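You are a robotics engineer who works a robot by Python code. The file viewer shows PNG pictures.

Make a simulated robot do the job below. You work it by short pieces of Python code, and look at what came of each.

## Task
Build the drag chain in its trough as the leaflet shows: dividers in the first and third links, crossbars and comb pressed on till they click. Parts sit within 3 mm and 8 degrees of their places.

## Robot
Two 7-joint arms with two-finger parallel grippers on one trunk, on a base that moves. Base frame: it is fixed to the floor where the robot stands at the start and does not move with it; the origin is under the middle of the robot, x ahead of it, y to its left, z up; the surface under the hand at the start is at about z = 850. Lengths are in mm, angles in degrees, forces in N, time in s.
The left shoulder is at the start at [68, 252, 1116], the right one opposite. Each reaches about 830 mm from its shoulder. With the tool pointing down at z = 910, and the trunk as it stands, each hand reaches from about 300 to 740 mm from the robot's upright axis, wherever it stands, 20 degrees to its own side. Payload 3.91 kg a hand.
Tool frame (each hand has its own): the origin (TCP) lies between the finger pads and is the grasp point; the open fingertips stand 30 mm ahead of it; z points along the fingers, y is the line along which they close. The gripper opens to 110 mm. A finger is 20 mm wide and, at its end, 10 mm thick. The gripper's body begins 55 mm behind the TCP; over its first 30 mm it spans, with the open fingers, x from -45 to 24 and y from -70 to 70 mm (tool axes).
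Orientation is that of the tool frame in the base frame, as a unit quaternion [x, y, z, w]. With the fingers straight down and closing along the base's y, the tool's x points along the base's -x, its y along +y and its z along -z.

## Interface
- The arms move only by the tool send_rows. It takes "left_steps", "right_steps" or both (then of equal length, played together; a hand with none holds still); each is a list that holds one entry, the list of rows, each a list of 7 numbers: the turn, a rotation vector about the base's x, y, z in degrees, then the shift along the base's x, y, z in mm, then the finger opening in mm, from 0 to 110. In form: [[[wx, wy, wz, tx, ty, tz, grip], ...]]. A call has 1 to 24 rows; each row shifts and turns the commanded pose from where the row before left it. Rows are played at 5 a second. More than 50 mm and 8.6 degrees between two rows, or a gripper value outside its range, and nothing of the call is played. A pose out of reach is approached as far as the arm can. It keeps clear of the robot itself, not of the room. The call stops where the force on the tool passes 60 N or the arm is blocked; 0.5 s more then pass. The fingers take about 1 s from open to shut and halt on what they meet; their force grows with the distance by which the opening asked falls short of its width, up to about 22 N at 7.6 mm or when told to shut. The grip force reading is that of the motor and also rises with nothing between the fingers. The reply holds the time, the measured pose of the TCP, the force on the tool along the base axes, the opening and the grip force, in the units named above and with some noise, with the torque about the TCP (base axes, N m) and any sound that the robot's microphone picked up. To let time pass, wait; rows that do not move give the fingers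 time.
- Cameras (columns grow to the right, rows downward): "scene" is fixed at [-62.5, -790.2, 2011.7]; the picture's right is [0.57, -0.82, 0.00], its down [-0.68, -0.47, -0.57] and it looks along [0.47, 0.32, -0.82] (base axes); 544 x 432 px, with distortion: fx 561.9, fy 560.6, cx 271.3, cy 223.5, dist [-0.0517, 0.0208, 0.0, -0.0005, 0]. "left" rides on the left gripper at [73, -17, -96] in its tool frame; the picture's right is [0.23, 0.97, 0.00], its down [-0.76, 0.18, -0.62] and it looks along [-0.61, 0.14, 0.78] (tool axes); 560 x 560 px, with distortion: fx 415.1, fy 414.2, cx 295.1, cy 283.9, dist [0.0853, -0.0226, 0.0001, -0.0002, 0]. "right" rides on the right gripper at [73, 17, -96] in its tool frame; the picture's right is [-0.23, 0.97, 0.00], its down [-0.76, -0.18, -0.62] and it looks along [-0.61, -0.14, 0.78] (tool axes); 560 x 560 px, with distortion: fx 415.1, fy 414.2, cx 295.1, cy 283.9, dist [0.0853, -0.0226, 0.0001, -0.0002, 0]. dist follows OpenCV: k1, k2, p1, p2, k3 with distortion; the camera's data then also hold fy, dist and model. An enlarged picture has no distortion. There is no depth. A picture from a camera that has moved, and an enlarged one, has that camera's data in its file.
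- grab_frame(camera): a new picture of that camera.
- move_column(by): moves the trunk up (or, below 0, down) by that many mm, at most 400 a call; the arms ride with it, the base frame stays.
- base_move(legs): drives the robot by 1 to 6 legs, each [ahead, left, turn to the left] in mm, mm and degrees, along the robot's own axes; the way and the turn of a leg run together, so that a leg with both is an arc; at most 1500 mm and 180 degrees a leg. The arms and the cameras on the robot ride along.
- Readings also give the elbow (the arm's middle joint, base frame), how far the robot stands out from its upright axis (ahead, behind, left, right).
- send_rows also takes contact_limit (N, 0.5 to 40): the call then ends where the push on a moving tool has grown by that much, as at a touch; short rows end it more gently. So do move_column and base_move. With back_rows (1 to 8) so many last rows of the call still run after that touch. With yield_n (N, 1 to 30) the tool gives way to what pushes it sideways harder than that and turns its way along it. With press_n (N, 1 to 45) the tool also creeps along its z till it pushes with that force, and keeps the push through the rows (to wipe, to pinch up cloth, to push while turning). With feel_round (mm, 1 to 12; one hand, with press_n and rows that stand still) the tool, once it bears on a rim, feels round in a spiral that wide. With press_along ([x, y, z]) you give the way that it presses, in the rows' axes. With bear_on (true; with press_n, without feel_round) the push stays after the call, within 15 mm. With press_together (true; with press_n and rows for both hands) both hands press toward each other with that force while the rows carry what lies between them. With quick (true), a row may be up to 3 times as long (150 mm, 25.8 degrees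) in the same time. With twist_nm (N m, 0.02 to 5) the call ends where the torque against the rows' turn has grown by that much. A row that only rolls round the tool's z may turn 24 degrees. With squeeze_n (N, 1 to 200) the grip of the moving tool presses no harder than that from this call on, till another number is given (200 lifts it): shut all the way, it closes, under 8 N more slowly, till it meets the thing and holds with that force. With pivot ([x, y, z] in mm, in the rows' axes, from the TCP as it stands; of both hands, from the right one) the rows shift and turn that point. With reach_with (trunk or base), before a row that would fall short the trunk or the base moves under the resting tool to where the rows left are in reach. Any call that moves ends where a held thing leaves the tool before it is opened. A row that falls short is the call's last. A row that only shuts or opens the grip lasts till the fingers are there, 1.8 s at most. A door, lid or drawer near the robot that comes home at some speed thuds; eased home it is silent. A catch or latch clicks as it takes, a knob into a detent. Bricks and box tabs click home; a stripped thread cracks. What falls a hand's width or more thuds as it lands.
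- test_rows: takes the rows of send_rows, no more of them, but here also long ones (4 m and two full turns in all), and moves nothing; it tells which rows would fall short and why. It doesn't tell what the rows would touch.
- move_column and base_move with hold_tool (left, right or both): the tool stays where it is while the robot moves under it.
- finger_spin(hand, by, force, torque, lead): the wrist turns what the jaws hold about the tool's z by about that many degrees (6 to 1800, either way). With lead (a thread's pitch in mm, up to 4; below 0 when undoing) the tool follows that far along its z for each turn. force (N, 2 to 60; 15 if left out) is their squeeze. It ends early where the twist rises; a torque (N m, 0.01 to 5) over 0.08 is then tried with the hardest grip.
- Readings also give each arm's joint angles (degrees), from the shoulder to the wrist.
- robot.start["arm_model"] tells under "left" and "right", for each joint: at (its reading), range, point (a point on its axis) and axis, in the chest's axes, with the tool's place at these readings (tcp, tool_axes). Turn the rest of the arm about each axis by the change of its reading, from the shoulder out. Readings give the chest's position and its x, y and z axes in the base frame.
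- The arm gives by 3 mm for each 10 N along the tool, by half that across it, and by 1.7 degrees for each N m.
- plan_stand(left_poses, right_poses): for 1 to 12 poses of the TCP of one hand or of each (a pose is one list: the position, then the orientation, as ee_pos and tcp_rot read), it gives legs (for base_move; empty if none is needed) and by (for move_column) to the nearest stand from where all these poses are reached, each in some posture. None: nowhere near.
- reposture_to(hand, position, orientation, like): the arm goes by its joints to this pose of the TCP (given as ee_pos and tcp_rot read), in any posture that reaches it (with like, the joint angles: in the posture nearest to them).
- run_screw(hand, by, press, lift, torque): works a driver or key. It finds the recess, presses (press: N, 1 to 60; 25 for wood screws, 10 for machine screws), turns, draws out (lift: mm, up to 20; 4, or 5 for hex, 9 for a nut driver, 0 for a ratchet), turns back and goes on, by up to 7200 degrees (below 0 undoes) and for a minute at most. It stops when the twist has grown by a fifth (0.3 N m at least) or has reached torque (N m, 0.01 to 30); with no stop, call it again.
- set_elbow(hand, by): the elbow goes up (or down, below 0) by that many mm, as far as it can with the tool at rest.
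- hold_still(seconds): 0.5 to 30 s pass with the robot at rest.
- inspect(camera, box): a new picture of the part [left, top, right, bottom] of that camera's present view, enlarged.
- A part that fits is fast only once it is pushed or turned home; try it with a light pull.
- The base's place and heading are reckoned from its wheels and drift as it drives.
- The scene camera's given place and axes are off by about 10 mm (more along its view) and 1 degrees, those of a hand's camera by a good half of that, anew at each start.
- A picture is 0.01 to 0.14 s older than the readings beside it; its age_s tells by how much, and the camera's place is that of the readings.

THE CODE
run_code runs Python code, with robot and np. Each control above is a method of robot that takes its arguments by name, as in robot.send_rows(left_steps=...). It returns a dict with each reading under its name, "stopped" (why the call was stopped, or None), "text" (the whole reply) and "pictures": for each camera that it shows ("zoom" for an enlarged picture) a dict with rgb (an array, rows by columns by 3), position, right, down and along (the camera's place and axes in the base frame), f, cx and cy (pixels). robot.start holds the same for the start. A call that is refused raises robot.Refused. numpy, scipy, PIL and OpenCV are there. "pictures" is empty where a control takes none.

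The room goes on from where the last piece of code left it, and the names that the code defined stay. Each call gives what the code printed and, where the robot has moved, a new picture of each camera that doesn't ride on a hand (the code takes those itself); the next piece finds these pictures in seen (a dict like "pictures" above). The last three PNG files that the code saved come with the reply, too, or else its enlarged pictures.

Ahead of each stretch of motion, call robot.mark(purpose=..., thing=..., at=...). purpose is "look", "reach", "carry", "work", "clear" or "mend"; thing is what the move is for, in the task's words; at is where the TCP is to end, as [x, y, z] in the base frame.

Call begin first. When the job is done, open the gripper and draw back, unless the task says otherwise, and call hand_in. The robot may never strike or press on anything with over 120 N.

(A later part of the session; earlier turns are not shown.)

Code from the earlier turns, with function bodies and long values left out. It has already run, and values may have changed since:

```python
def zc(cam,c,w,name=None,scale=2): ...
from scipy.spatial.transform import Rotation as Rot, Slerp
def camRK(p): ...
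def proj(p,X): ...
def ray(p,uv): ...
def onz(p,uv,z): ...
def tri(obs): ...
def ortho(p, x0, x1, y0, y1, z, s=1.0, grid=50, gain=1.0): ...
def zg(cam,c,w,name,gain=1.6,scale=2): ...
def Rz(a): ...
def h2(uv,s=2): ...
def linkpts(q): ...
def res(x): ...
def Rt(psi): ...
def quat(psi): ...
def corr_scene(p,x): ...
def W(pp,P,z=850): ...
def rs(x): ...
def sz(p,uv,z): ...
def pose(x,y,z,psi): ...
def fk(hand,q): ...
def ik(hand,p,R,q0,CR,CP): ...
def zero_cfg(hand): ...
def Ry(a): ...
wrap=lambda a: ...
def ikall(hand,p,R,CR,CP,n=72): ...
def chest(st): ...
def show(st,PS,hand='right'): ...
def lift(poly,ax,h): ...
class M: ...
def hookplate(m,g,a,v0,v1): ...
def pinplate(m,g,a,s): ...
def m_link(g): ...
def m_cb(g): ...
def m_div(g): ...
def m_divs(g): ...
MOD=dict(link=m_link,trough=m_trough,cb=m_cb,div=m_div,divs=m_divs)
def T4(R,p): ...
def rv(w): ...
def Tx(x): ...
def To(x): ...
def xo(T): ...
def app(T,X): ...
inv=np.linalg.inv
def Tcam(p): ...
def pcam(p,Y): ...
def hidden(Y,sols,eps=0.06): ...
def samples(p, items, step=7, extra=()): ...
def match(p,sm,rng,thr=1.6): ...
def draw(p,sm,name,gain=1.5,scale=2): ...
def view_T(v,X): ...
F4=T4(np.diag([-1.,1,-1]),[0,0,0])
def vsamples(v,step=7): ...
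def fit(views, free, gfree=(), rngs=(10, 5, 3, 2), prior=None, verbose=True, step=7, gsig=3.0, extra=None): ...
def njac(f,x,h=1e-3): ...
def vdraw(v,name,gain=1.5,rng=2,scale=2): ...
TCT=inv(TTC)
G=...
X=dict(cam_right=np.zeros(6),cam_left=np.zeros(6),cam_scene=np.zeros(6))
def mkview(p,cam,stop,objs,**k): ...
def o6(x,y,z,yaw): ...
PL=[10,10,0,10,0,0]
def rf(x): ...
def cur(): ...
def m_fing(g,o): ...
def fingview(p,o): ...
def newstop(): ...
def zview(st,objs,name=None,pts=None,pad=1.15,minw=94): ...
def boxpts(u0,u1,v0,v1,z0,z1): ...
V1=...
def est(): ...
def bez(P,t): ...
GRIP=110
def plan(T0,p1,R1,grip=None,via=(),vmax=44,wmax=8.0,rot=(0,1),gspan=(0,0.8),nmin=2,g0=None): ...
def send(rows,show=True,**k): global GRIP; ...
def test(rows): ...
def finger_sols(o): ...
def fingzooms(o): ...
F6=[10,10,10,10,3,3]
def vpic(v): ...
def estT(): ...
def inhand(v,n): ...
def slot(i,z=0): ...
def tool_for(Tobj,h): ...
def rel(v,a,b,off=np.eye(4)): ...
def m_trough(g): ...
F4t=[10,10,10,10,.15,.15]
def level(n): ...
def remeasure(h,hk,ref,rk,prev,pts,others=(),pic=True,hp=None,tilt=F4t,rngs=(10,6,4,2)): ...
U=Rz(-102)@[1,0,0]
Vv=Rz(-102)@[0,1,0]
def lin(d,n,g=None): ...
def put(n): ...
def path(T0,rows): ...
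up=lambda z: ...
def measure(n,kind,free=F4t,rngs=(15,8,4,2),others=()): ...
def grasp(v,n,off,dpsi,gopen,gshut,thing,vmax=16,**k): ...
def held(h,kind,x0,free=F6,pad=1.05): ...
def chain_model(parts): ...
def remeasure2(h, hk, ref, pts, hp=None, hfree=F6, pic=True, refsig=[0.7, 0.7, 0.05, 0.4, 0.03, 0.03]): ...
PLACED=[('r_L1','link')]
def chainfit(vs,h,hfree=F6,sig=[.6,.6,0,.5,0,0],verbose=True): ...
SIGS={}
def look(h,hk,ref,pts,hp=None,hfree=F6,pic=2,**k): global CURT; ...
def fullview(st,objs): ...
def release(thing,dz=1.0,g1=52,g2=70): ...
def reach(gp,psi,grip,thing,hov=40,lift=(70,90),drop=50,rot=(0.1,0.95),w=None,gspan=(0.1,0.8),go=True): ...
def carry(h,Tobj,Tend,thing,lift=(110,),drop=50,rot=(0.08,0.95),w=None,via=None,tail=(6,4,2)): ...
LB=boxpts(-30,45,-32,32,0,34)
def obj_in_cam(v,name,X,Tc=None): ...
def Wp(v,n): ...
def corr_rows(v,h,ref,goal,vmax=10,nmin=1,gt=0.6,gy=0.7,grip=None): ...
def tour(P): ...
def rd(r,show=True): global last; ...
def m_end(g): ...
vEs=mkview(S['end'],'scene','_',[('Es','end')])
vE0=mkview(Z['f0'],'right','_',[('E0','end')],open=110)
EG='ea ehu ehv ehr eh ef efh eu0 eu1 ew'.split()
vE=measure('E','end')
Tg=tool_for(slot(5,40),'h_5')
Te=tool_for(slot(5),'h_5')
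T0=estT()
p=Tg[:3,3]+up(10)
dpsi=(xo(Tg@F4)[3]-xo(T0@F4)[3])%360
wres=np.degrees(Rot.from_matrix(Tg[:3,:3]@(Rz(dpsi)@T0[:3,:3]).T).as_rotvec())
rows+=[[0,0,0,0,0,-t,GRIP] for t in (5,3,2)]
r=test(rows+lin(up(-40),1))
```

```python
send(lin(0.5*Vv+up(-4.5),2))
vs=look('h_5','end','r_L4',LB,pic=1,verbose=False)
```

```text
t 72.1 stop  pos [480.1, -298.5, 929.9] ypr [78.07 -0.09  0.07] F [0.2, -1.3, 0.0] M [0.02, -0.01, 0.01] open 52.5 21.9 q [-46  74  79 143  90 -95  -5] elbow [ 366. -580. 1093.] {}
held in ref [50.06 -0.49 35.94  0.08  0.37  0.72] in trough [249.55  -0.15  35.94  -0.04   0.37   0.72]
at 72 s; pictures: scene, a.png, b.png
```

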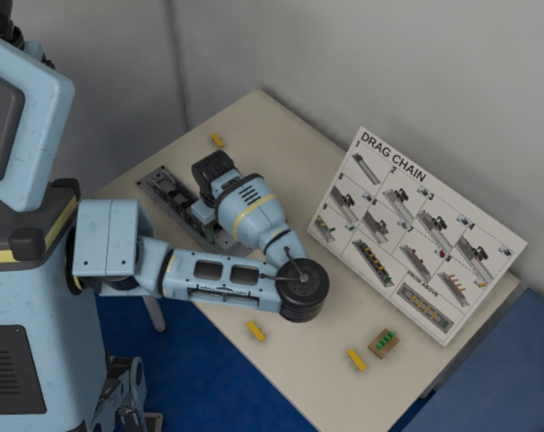

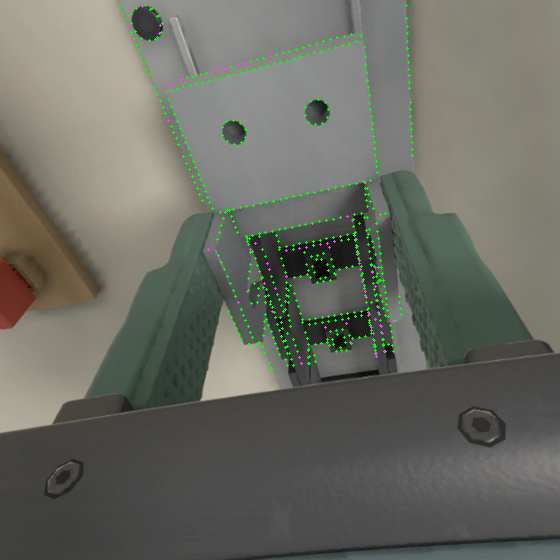

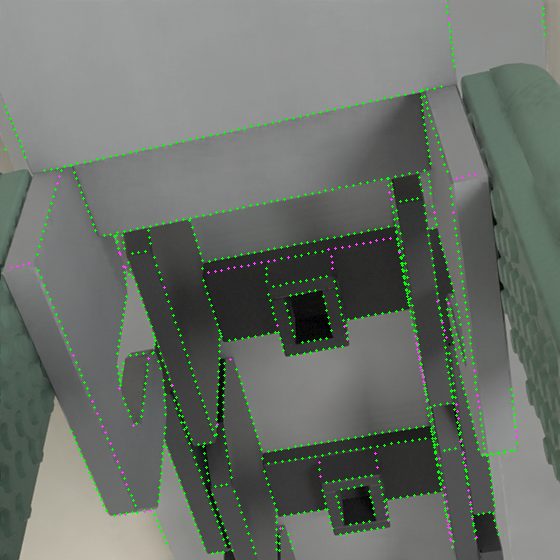

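```python
r=send(lin(0.5*Vv+up(-1),1)+lin(up(-4),2)+lin(-0.4*Vv+0.1*U+up(-28),7)+lin(up(-4.5),2),contact_limit=4.5)
vs=look('h_5','end','r_L4',LB,pic=1)
```

```text
t 75.4 stop stopped in row 12 (right hand): the force on the tool changed by as much as was asked; the pos [481.0, -298.7, 894.5] ypr [78.07 -0.09  0.07] F [0.6, -0.8, 0.8] M [-0.04, 0.07, -0.01] open 52.5 21.4 q [-45  73  68 143  83 -91  -5] elbow [ 360. -583. 1086.] {}
views [(444, 0.23), (725, 0.22), (694, 0.18)]
Ts32 [ 532.6   -57.23  853.66 -102.      0.09    0.02] sd [0.35 0.11 0.3  0.07 0.07 0.08]
r_L1 [50.   -0.38  0.   -0.01  0.    0.  ] sd [0.6 0.6 0.5]
r_L2 [100.41  -0.15   0.     0.27   0.     0.  ] sd [0.6 0.6 0.5]
r_L3 [149.55   0.38   0.    -0.17   0.     0.  ] sd [0.33 0.22 0.29]
r_L4 [199.69  -0.16   0.    -0.16   0.     0.  ] sd [0.14 0.12 0.09]
h_5 [ -3.06  -0.1  -41.35 179.93   0.19   0.44] sd [0.07 0.04 0.08 0.06 0.12 0.18]
held in ref [50.53 -0.1   0.01  0.11  0.23  0.33] in trough [250.22  -0.4    0.01  -0.05   0.23   0.33]
at 75 s; pictures: scene, a.png, b.png
```

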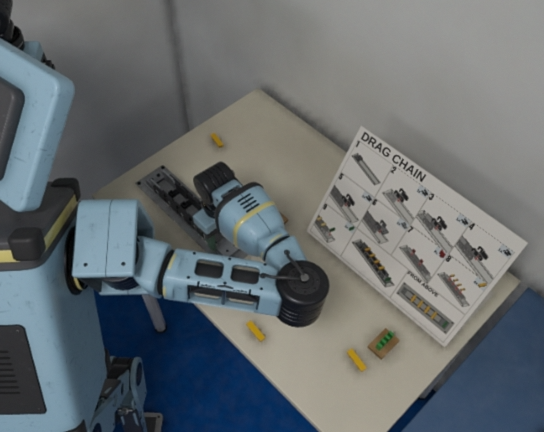

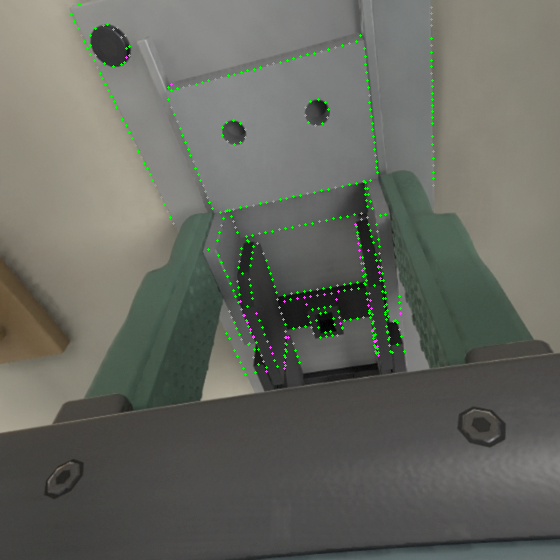

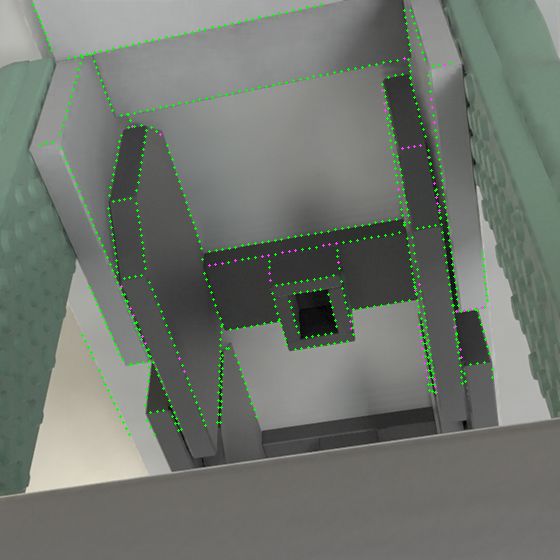

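```python
x=rel(vs[0],'h_5',CURT); X['r_E']=np.array([x[0],x[1],0,x[3],0,0]); PLACED.append(('r_E','end'))
X['d1']=o6(625,-301,864.5,-102);X['d2']=o6(612.5,-360,864.5,-102)
fit([V1[4]],{'d1':PL,'d2':PL},rngs=(12,8,4))
fit([V1[4]],{'d1':[10,10,.5,3,0,0],'d2':[10,10,.5,3,0,0]},['dl','dt','dh'],rngs=(6,4,2))
vdraw(V1[4],'c.png',1.2)
release("end bracket",0.4)
reach(app(To(X['d1']),[0,0,G['dh']+18]),-12,42,"first divider",hov=28,lift=(65,75),drop=15,rot=(0.2,0.98),gspan=(0.25,0.9))
```

```text
views [(93, 0.43)]
d1 [ 624.83 -302.11  864.5  -102.24    0.      0.  ] sd [0.32 1.19 1.78]
d2 [ 611.46 -364.83  864.5  -101.72    0.      0.  ] sd [0.13 0.17 1.21]
views [(92, 0.08)]
d1 [ 624.66 -302.19  864.5  -102.09    0.      0.  ] sd [0.57 1.73 0.5  1.49]
d2 [ 611.33 -364.83  864.5  -101.96    0.      0.  ] sd [0.39 0.3  0.5  1.1 ]
{'dl': (11.92, 0.18), 'dt': (2.83, 0.11), 'dh': (21.23, 0.37)}
t 76.1 stop  pos [481.0, -298.7, 894.4] ypr [78.07 -0.02  0.16] F [-0.4, 0.4, -0.1] M [-0.01, 0.01, 0.0] open 69.7 0.0 q [-45  73  68 143  83 -91  -5] elbow [ 359. -583. 1088.] {}
[[481, -299, 911, 78, 70], [486, -299, 936, 76, 70], [494, -299, 946, 68, 68], [506, -299, 952, 60, 65], [519, -300, 954, 52, 62], [532, -300, 954, 44, 59], [545, -300, 954, 36, 57], [558, -301, 952, 28, 54], [571, -301, 950, 20, 51], [584, -301, 948, 12, 48], [597, -302, 945, 4, 45], [610, -302, 941, -4, 42], [619, -302, 937, -10, 42], [625, -302, 932, -12, 42]]
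15 every row is in reach
t 79.4 stop  pos [624.5, -300.0, 932.8] ypr [-11.82   0.     0.  ] F [-0.2, -0.1, 0.2] M [0.03, 0.01, 0.0] open 41.6 0.0 q [-37  88  67 113  90 -92  69] elbow [ 431. -541. 1112.] {}
goal [ 624.66 -302.19  931.73] -12 est [ 624.43 -299.44  933.42  -12.      0.09    0.04]
at 79 s; pictures: scene, c.png
```

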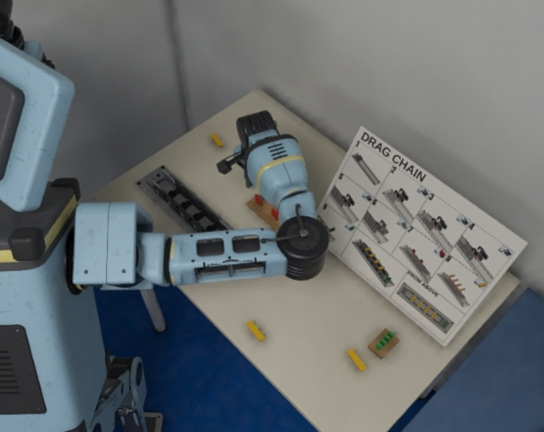

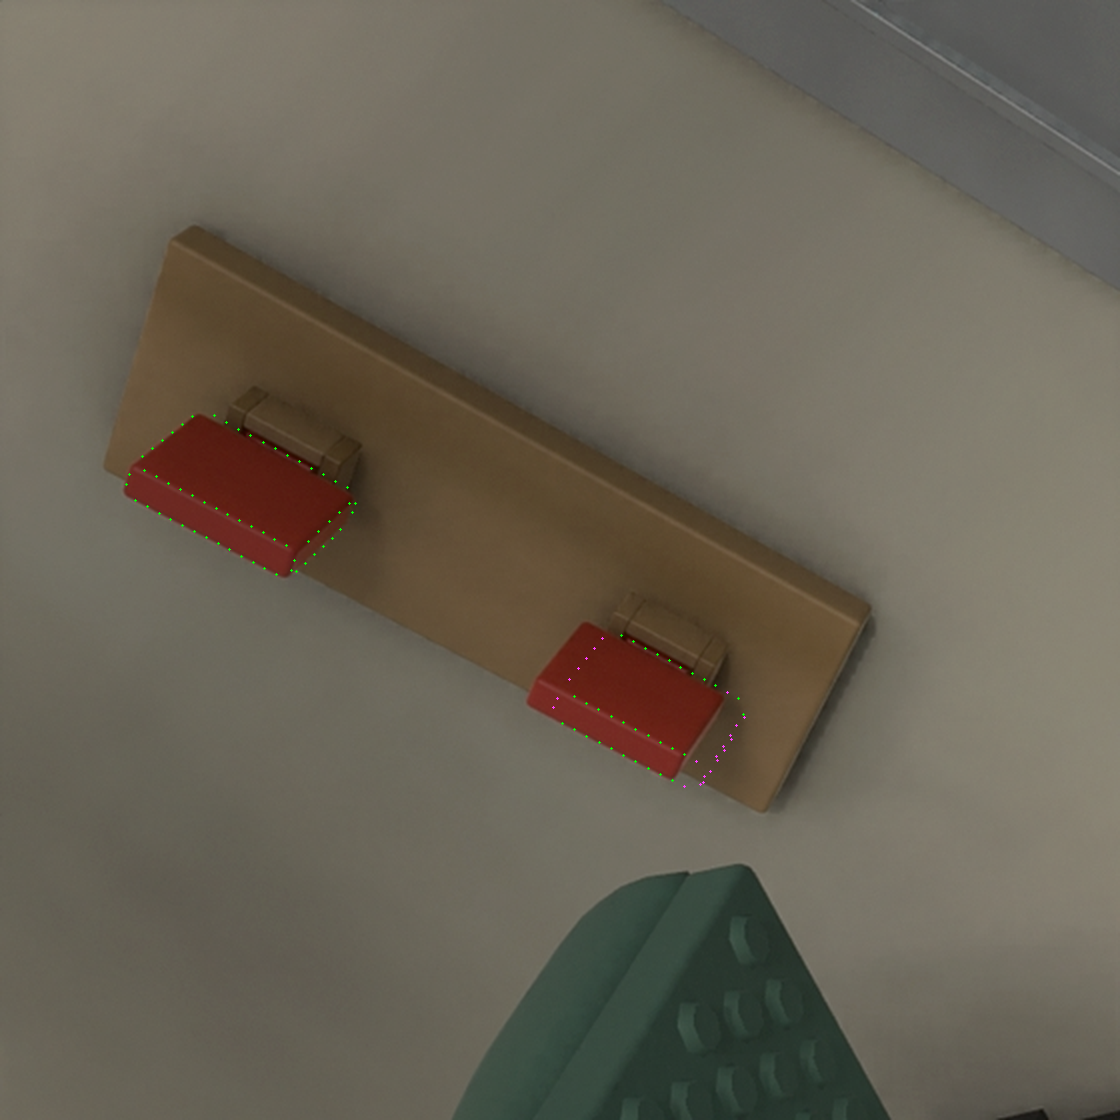

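```python
vd=measure('d1','divs',free=[10,10,1,5,1,1]); vdraw(vd[1],'b.png',1.3);
```

```text
views [(40, 0.52), (187, 0.24)]
d1 [ 622.66 -305.25  865.38 -101.97   -0.3    -0.09] sd [0.1  0.06 0.26 0.16 0.13 0.14]
in hand frame [ -0.48  -6.17 -68.03 -89.97  -0.26  -0.18]
at 79 s; pictures: a.png, b.png
```

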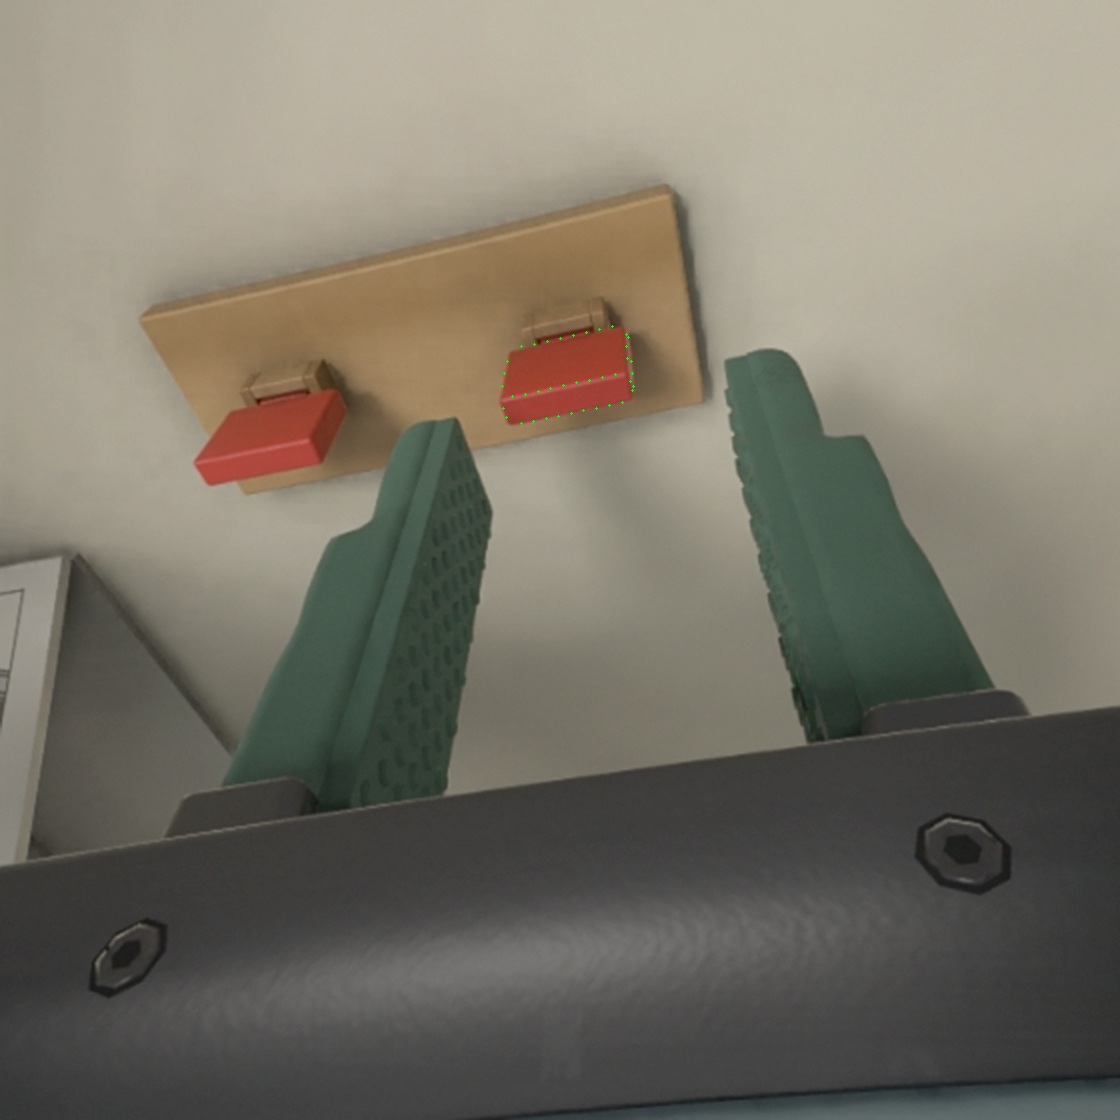

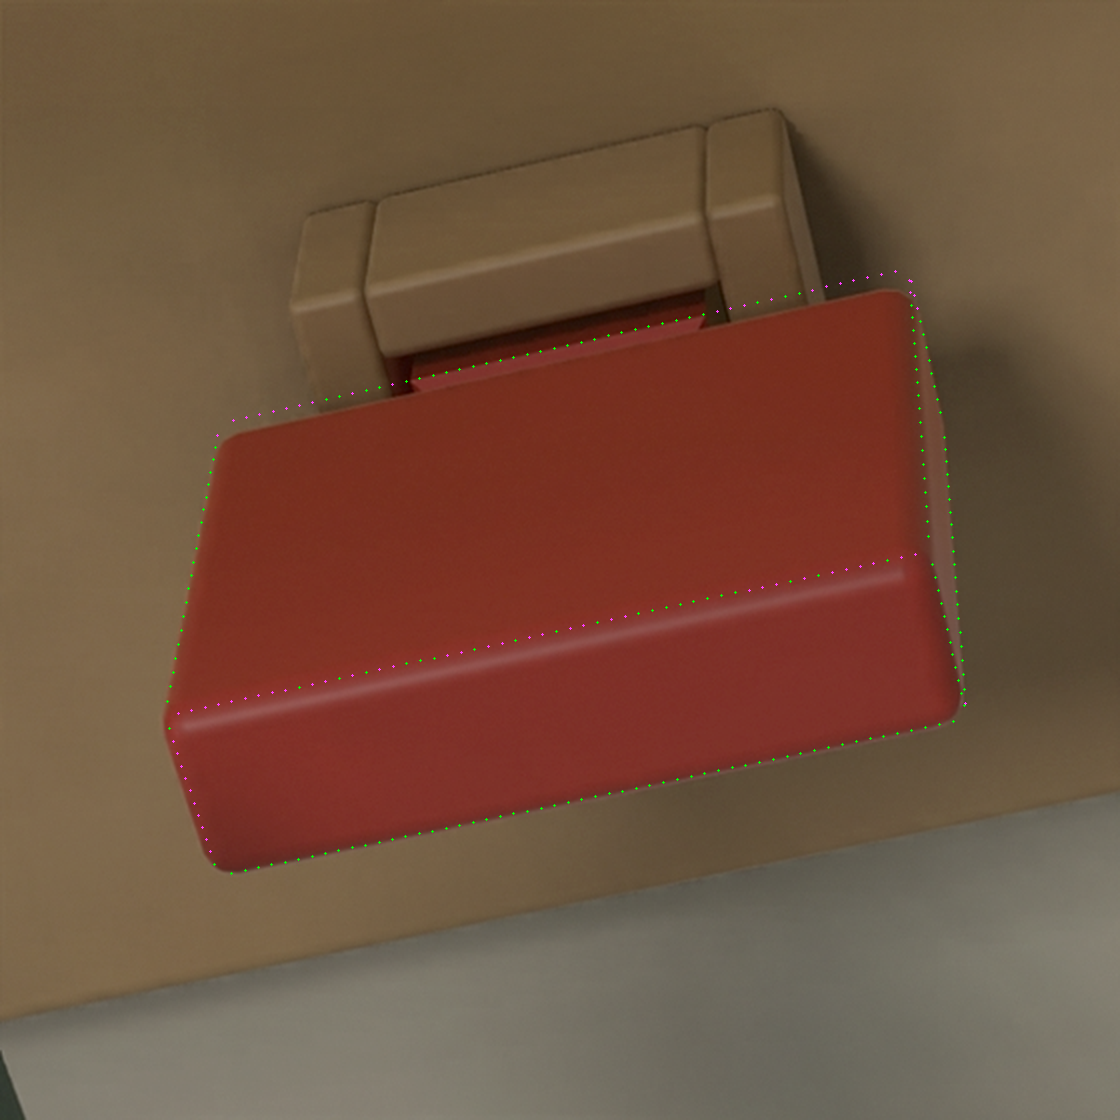

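```python
def rbox(m,lo,hi,r,cam):
    lo=np.array(lo,float)+r; hi=np.array(hi,float)-r; E=np.eye(3); cam=np.array(cam,float)
    for ax in range(3):
        a,b=[i for i in range(3) if i!=ax]
        for sa in (-1,1):
            for sb in (-1,1):
                P=np.array([lo,hi]); P[:,a]=hi[a] if sa>0 else lo[a]; P[:,b]=hi[b] if sb>0 else lo[b]
                key=(tuple(cam),len(m.sol),ax,sa,sb); d=cam-P.mean(0); da,db=d[a]*sa,d[b]*sb
                if SIL.setdefault(key,da*db<0):
                    n=abs(db)*sa*E[a]+abs(da)*sb*E[b]; m.seg.append((P+r*n/np.linalg.norm(n))[None])
    l=lo-0.65*r; h=hi+0.65*r; m.box(l[0],h[0],l[1],h[1],l[2],h[2],edges=False)
SIL={}
def m_divr(g,cam,foot=True):
    m=M(); rbox(m,(-g['dl'],-g['dt'],0),(g['dl'],g['dt'],g['dh']),g['dr'],cam)
    if foot: rbox(m,(-g['dfl'],-g['dft'],-g['dfh']),(g['dfl'],g['dft'],1.5),g['dfr'],cam)
    return m.done()
def camkind(f,v,n,**k):
    c=inv(obj_in_cam(v,n,X))[:3,3].round(1); name='%s@%s%s'%(f.__name__,c,k); MOD[name]=lambda g:f(g,c,**k); return name
def setkind(vs,n,f,**k):
    for v in vs: kk=camkind(f,v,n,**k); v['objs']=[(a,kk if a==n else b) for a,b in v['objs']]
G.update(dl=12,dt=3,dh=20,dr=0.9,dfr=0.5)
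st=vd[0]['stop']; X['d2']=X['d1']+np.r_[60*U,0,0,0]; vd2=[zview(st,[('d2','divs')])]
setkind(vd,'d1',m_divr,foot=False); setkind(vd2,'d2',m_divr,foot=False)
fit(vd[1:]+vd2,{'d1':[5,5,5,1,.2,.2],'d2':[5,5,5,1,.2,.2]},rngs=(15,8,4),prior={'d1':level('d1'),'d2':level('d2')},verbose=False)
fit(vd[1:]+vd2,{'d1':[5,5,5,1,.2,.2],'d2':[5,5,5,1,.2,.2]},['dt','dh'],rngs=(4,3,2),prior={'d1':level('d1'),'d2':level('d2')})
vdraw(vd[1],'b.png',1.3,scale=1);vdraw(vd2[0],'c.png',1.3,scale=1)
gp=app(To(np.r_[X['d1'][:4],0,0]),[0,0,35]); print(gp); assert abs(gp[2]-900.5)<2.5
robot.mark(purpose="reach",thing="first divider",at=gp.tolist())
send(plan(vd[0]['Tn']@TCT,gp,Rt(-12),34,via=[gp+up(20)],vmax=14,gspan=(0.4,1)))
st=newstop(); X['h_6']=np.array([0,0,-35,-90,0,0.]); v=fullview(st,[('h_6','divs')]); setkind([v],'h_6',m_divr,foot=False); vz=zview(st,v['objs'],pad=1.5)
fit([vz],{'h_6':[3,3,3,.3,.3,.3]},rngs=(25,12,6,3)); vdraw(vz,'a.png',1.3,scale=1);
```

```text
views [(151, 0.11), (142, 0.17)]
d1 [ 622.28 -305.1   867.12 -101.86    0.05    0.05] sd [0.1  0.05 0.26 0.14 0.17 0.14]
d2 [ 609.73 -363.75  867.16 -101.9     0.01    0.06] sd [0.13 0.27 0.44 0.15 0.14 0.18]
{'dt': (2.97, 0.03), 'dh': (20.92, 0.14)}
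[ 622.28 -305.1   902.12]
t 80.7 stop  pos [620.1, -307.0, 900.7] ypr [-11.82  -0.01   0.11] F [0.2, -0.5, 0.4] M [-0.01, 0.01, -0.02] open 33.4 0.0 q [-39  87  64 113  88 -87  68] elbow [ 423. -542. 1108.] {}
views [(135, 0.17)]
h_6 [  0.55   0.85 -34.76 -90.09  -0.07  -0.01] sd [0.12 0.05 0.22 0.17 0.16 0.17]
at 81 s; pictures: scene, b.png, c.png, a.png
```

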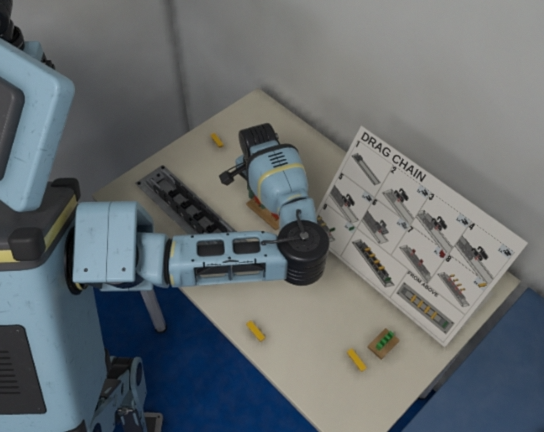

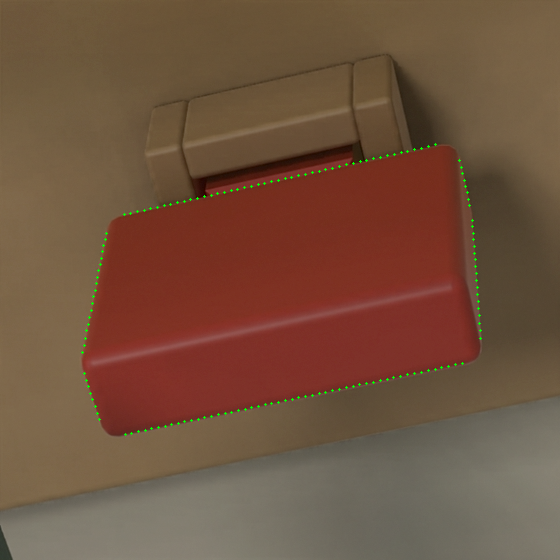

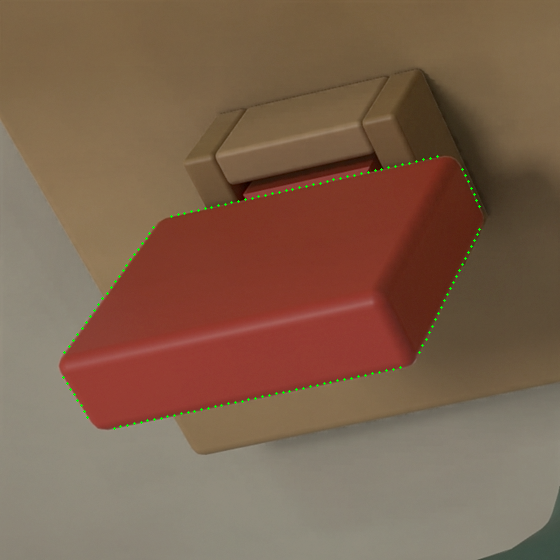

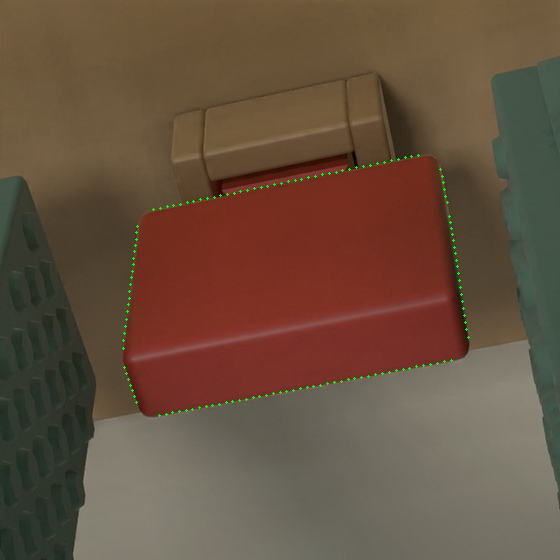

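```python
G.update(dh=21,dt=3)
send(lin(-0.9*U,1,27)+lin([0,0,0],1,12))
st=newstop(); vz=zview(st,v['objs'],pad=1.5); fit([vz],{'h_6':[3,3,3,1,1,1]},rngs=(15,8,4,2))
assert 22<last['right_opening']<25
def carry2(h,Tobj,Tend,thing,head=(3,6,9),tail=(12,8,4,2),lift=35,drop=25,rot=(0.1,0.9),**k):
    Tg=tool_for(Tobj,h); Te=tool_for(Tend,h); T0=estT(); T1=T0.copy(); T1[2,3]+=sum(head); p=Tg[:3,3]+up(sum(tail))
    rows=[[0,0,0,0,0,t,GRIP] for t in head]+plan(T1,p,Tg[:3,:3],via=[T1[:3,3]+up(lift),p+up(drop)],rot=rot,**k)+[[0,0,0,0,0,-t,GRIP] for t in tail]; path(T0,rows)
    r=test(rows+lin(Te[:3,3]-Tg[:3,3],1))
    if 'every row' not in r['text']: raise Exception('reach')
    robot.mark(purpose="carry",thing=thing,at=Te[:3,3].tolist())
    send(rows); print('goal',xo(Tg@F4),'est',xo(est()@F4))
def at(ref,x): return To(X['T'])@To(X[ref])@To(np.array(x,float))
X['h_6'][4]=-0.07
carry2('h_6',at('r_L1',[0,0,33,0,0,0]),at('r_L1',[0,0,12.5,0,0,0]),"first divider",lift=55)
```

```text
t 81.8 stop  pos [621.2, -306.0, 899.9] ypr [-11.82  -0.01   0.11] F [-0.1, -0.1, 0.3] M [0.01, 0.0, -0.03] open 22.8 22.1 q [-39  87  64 113  88 -87  68] elbow [ 428. -543. 1109.] {}
views [(76, 0.16)]
h_6 [  0.18   0.86 -35.18 -90.13  -0.06  -0.09] sd [0.78 3.   1.55 0.5  0.82 0.81]
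[[622, -306, 904, -12, 12], [622, -306, 910, -12, 12], [622, -306, 919, -12, 12], [619, -302, 933, -12, 12], [608, -280, 948, -12, 12], [591, -246, 958, -12, 12], [574, -212, 963, -12, 12], [556, -177, 964, -12, 12], [539, -143, 962, -12, 12], [526, -117, 957, -12, 12], [521, -107, 948, -12, 12], [521, -107, 936, -12, 12], [521, -107, 928, -12, 12], [521, -107, 924, -12, 12], [521, -107, 922, -12, 12]]
16 every row is in reach
t 85.1 stop  pos [520.9, -106.6, 920.9] ypr [-11.82   0.     0.  ] F [-0.2, 0.1, 0.4] M [0.02, 0.0, 0.04] open 22.8 21.9 q [-47 117  72 125  92 -82 108] elbow [ 526. -413. 1152.] {}
goal [ 520.76 -106.85  921.98  -11.97    0.09   -0.07] est [ 521.87 -106.58  923.17  -11.86    0.01   -0.14]
at 85 s; pictures: scene, 289_zoom.png
```

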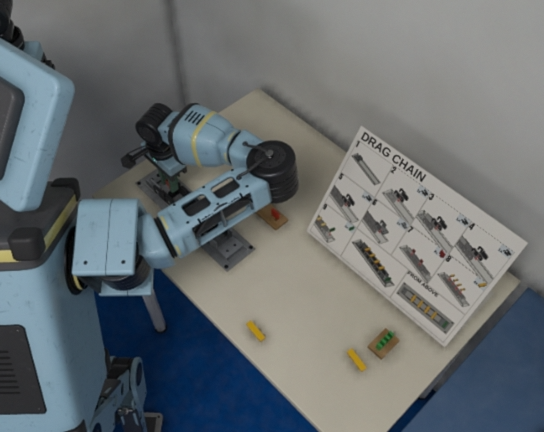

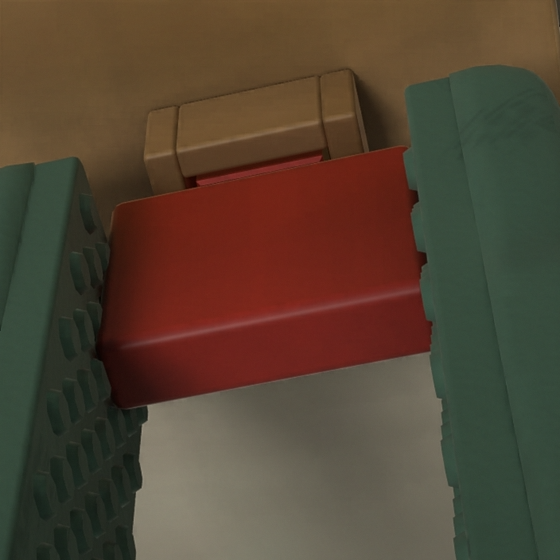

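```python
DK=camkind(m_divr,vz,'h_6',foot=True); DP=boxpts(-13,13,-7,7,-18,21)
vs=look('h_6',DK,'r_L1',boxpts(-25,25,-27,27,0,34),hp=DP,hfree=[.3,.3,.3,.3,.2,.3],pic=2)
vdraw(vs[2],'c.png',1.6);
```

```text
views [(835, 0.34), (778, 0.45), (468, 0.38)]
Ts36 [ 532.35  -57.79  854.52 -102.02    0.33   -0.06] sd [0.06 0.08 0.08 0.05 0.04 0.06]
r_L1 [50.04 -0.18  0.    0.1   0.    0.  ] sd [0.09 0.04 0.07]
r_L2 [100.55   0.05   0.     0.15   0.     0.  ] sd [0.1  0.08 0.11]
r_L3 [150.28   0.23   0.    -0.15   0.     0.  ] sd [0.21 0.15 0.22]
r_L4 [199.87  -0.33   0.    -0.12   0.     0.  ] sd [0.54 0.37 0.47]
r_E [250.22  -0.4    0.    -0.05   0.     0.  ] sd [0.6 0.6 0.5]
h_6 [  0.17   0.83 -34.99 -90.08  -0.17  -0.1 ] sd [0.12 0.29 0.23 0.18 0.13 0.26]
held in ref [-0.94  0.54 33.61 -0.03 -0.37 -0.03] in trough [49.1   0.36 33.61  0.08 -0.37 -0.03]
at 85 s; pictures: a.png, b.png, c.png
```

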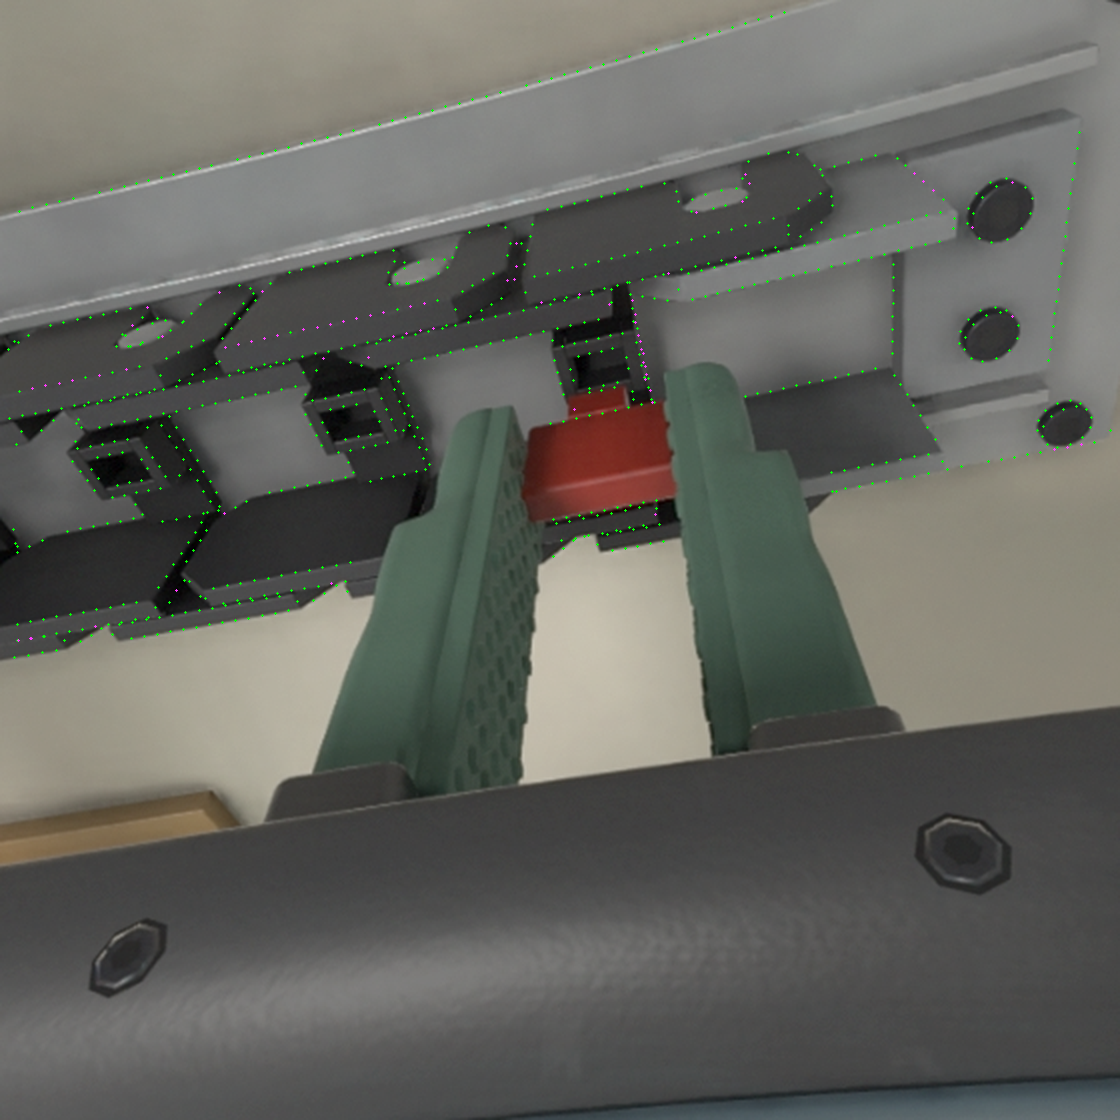

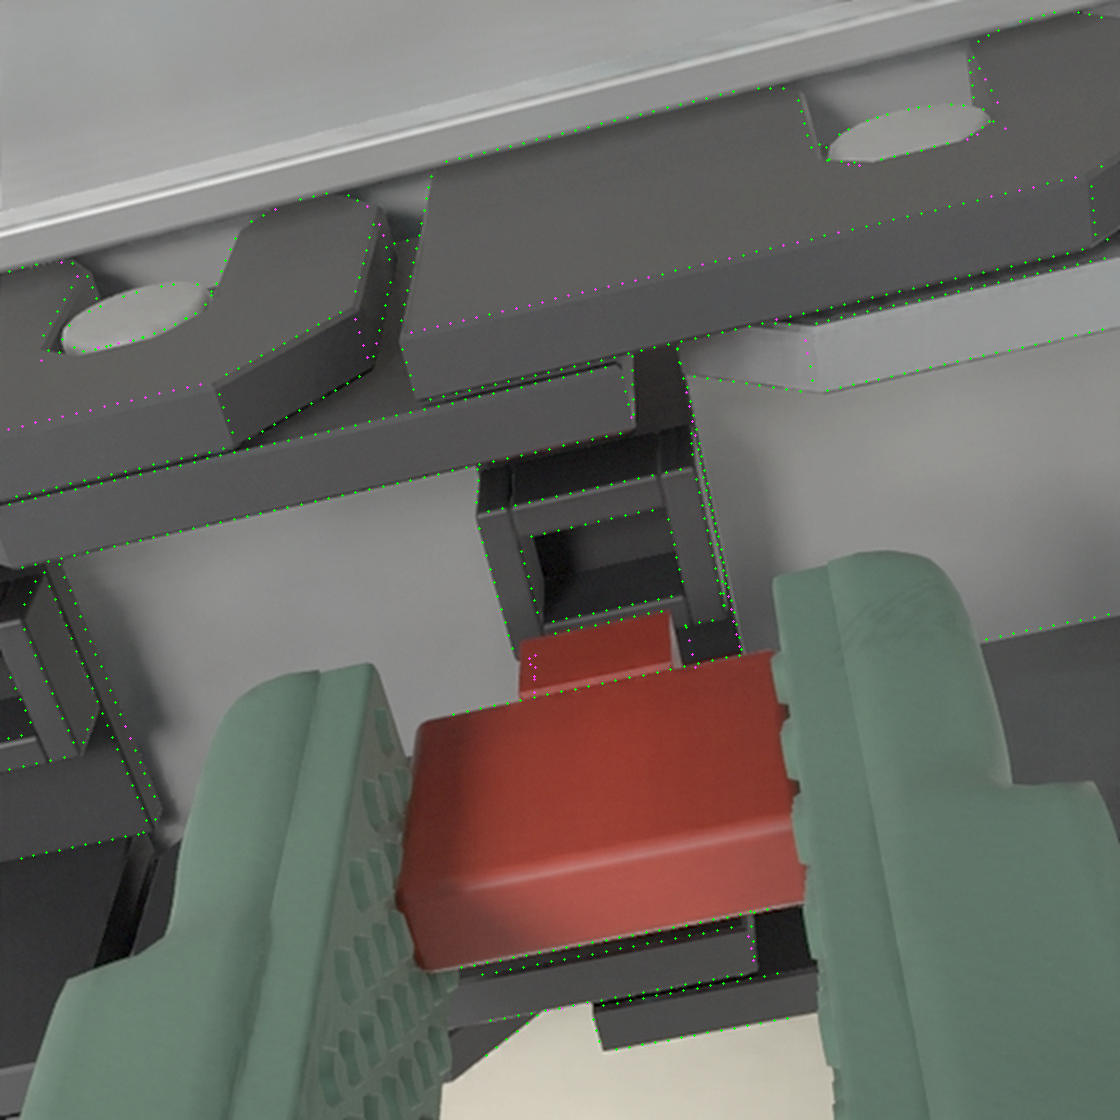

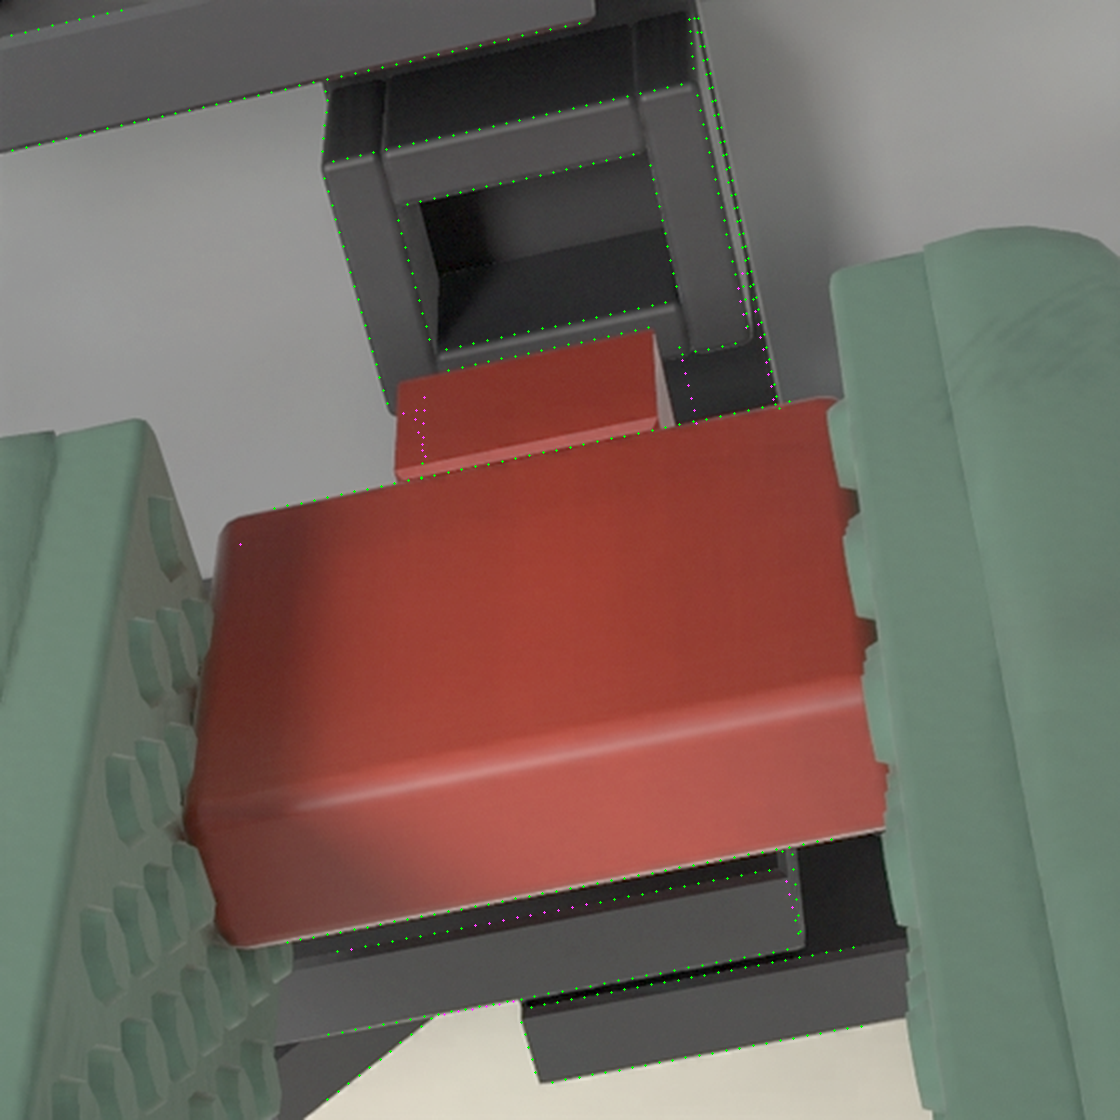

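```python
G.update(dfr=0.05,dfh=7)
X['h_6']=np.array([0.3,-0.12,-34.85,-90.05,-0.1,0])
fit(vs[1:],{'h_6':[.4,.4,.3,.3,.2,.4]},['dfl','dfh'],rngs=(8,4,2),gsig=1)
X['sock']=xo(Wp(vs[0],'r_L1'))
print(rel(vs[0],'h_6','r_L1'))
fit(vs,{CURT:[1.5,1.5,1,.15,.4,.3],'r_L1':[.5,.5,0,.4,0,0],'r_L2':[.5,.5,0,.4,0,0]},['H','hu','hv','sh','sw','su','sv','a'],rngs=(4,3,2),gsig=.3)
print(rel(vs[0],'h_6','r_L1'))
vdraw(vs[2],'c.png',1.6);
```

```text
views [(777, 0.44), (465, 0.26)]
h_6 [  0.1   -0.09 -34.86 -90.02  -0.14  -0.01] sd [0.13 0.05 0.24 0.2  0.14 0.31]
{'dfl': (5.06, 0.04), 'dfh': (7.55, 0.11)}
[-0.02  0.47 33.74  0.03 -0.34  0.06]
views [(829, 0.35), (770, 0.4), (466, 0.17)]
Ts36 [ 532.45  -57.77  854.41 -102.05    0.41   -0.11] sd [0.08 0.08 0.17 0.04 0.06 0.06]
r_L1 [50.06 -0.18  0.    0.15  0.    0.  ] sd [0.09 0.03 0.06]
r_L2 [100.6    0.07   0.     0.15   0.     0.  ] sd [0.12 0.07 0.11]
{'H': (33.87, 0.11), 'hu': (5.38, 0.04), 'hv': (3.45, 0.03), 'sh': (11.82, 0.1), 'sw': (5.6, 0.08), 'su': (8.02, 0.02), 'sv': (5.94, 0.03), 'a': (6.07, 0.04)}
[ 0.03  0.45 33.8   0.02 -0.41  0.11]
at 85 s; pictures: c.png
```

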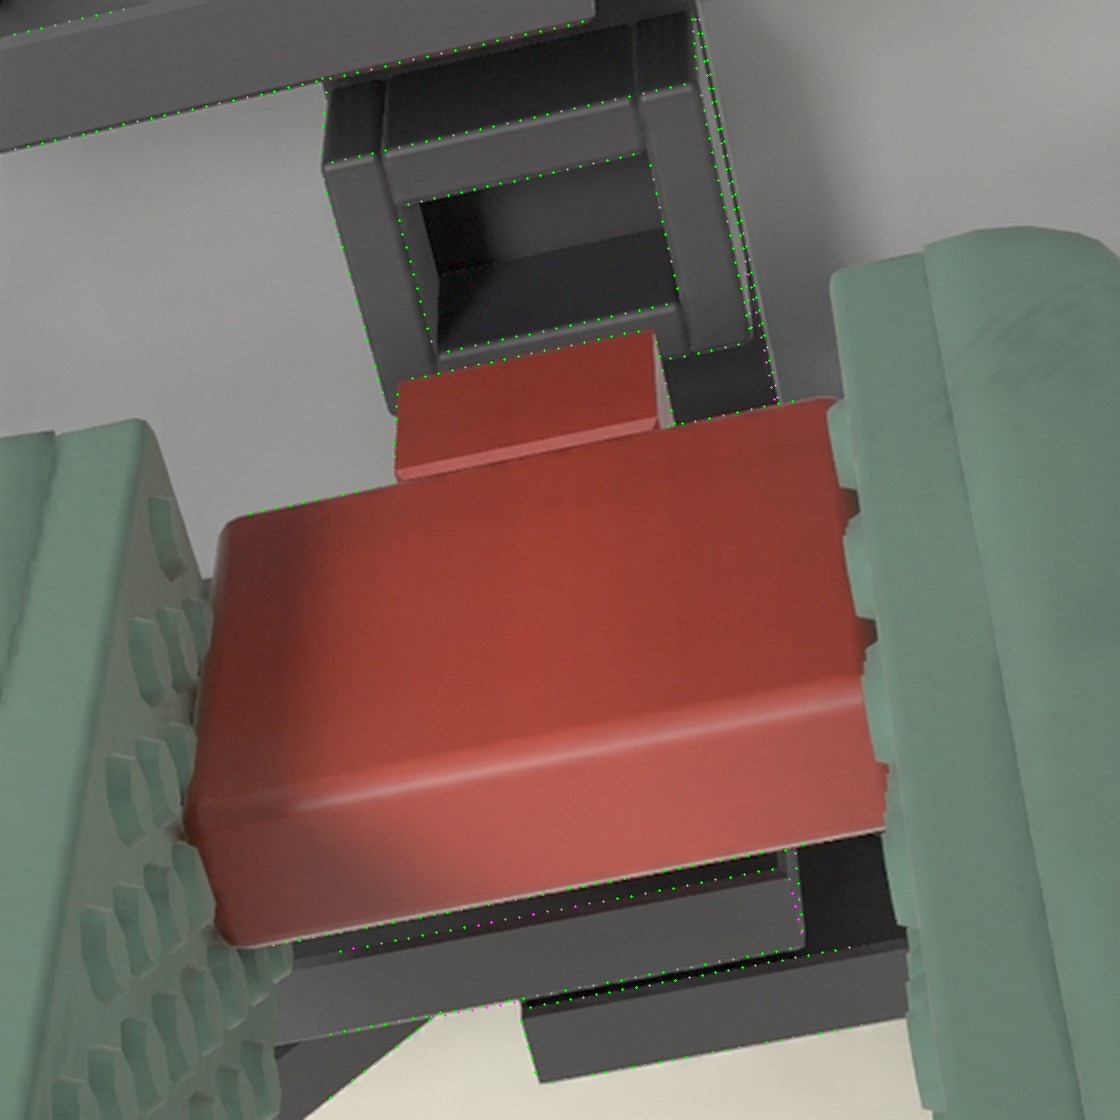

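```python
send(lin(-0.4*Vv+up(-8),2)+lin(up(-3.3),2))
def chainfit(vs,h,hfree=F6,sig=[.6,.6,0,.5,0,0],verbose=True):
    nT=vs[0]['T']; pr={n:X[n].copy() for n,k in PLACED}; pr[nT]=X['T'].copy()
    fit(vs[:1],{nT:[3,3,1,.1,0,0]},rngs=(10,6,3),verbose=False,step=4,prior=pr)
    fr={nT:[1.5,1.5,1,.15,.2,.2],**{n:SIGS.get(n,sig) for n,k in PLACED}}
    fit(vs[:1],fr,rngs=(8,5,3),verbose=False,step=4,prior=pr)
    if h: fr[h]=hfree
    fit(vs,fr,rngs=(6,4,2),prior=pr,verbose=verbose)
HS=[.1,.1,.1,.1,.1,.1]; SB=boxpts(-25,25,-27,27,0,34)
vs=look('h_6',DK,'r_L1',SB,hp=DP,hfree=HS,pic=1,verbose=False); vdraw(vs[2],'c.png',1.6,scale=1);
```

```text
t 86.4 stop  pos [521.1, -107.1, 910.5] ypr [-11.82  -0.11  -0.01] F [0.5, 0.4, 0.0] M [-0.01, 0.0, -0.02] open 22.8 22.5 q [-48 117  70 125  91 -81 108] elbow [ 528. -410. 1150.] {}
held in ref [ 0.22  0.27 22.43 -0.06 -0.43  0.07] in trough [50.51  0.09 22.43  0.16 -0.43  0.07]
at 86 s; pictures: scene, a.png, b.png, c.png
```

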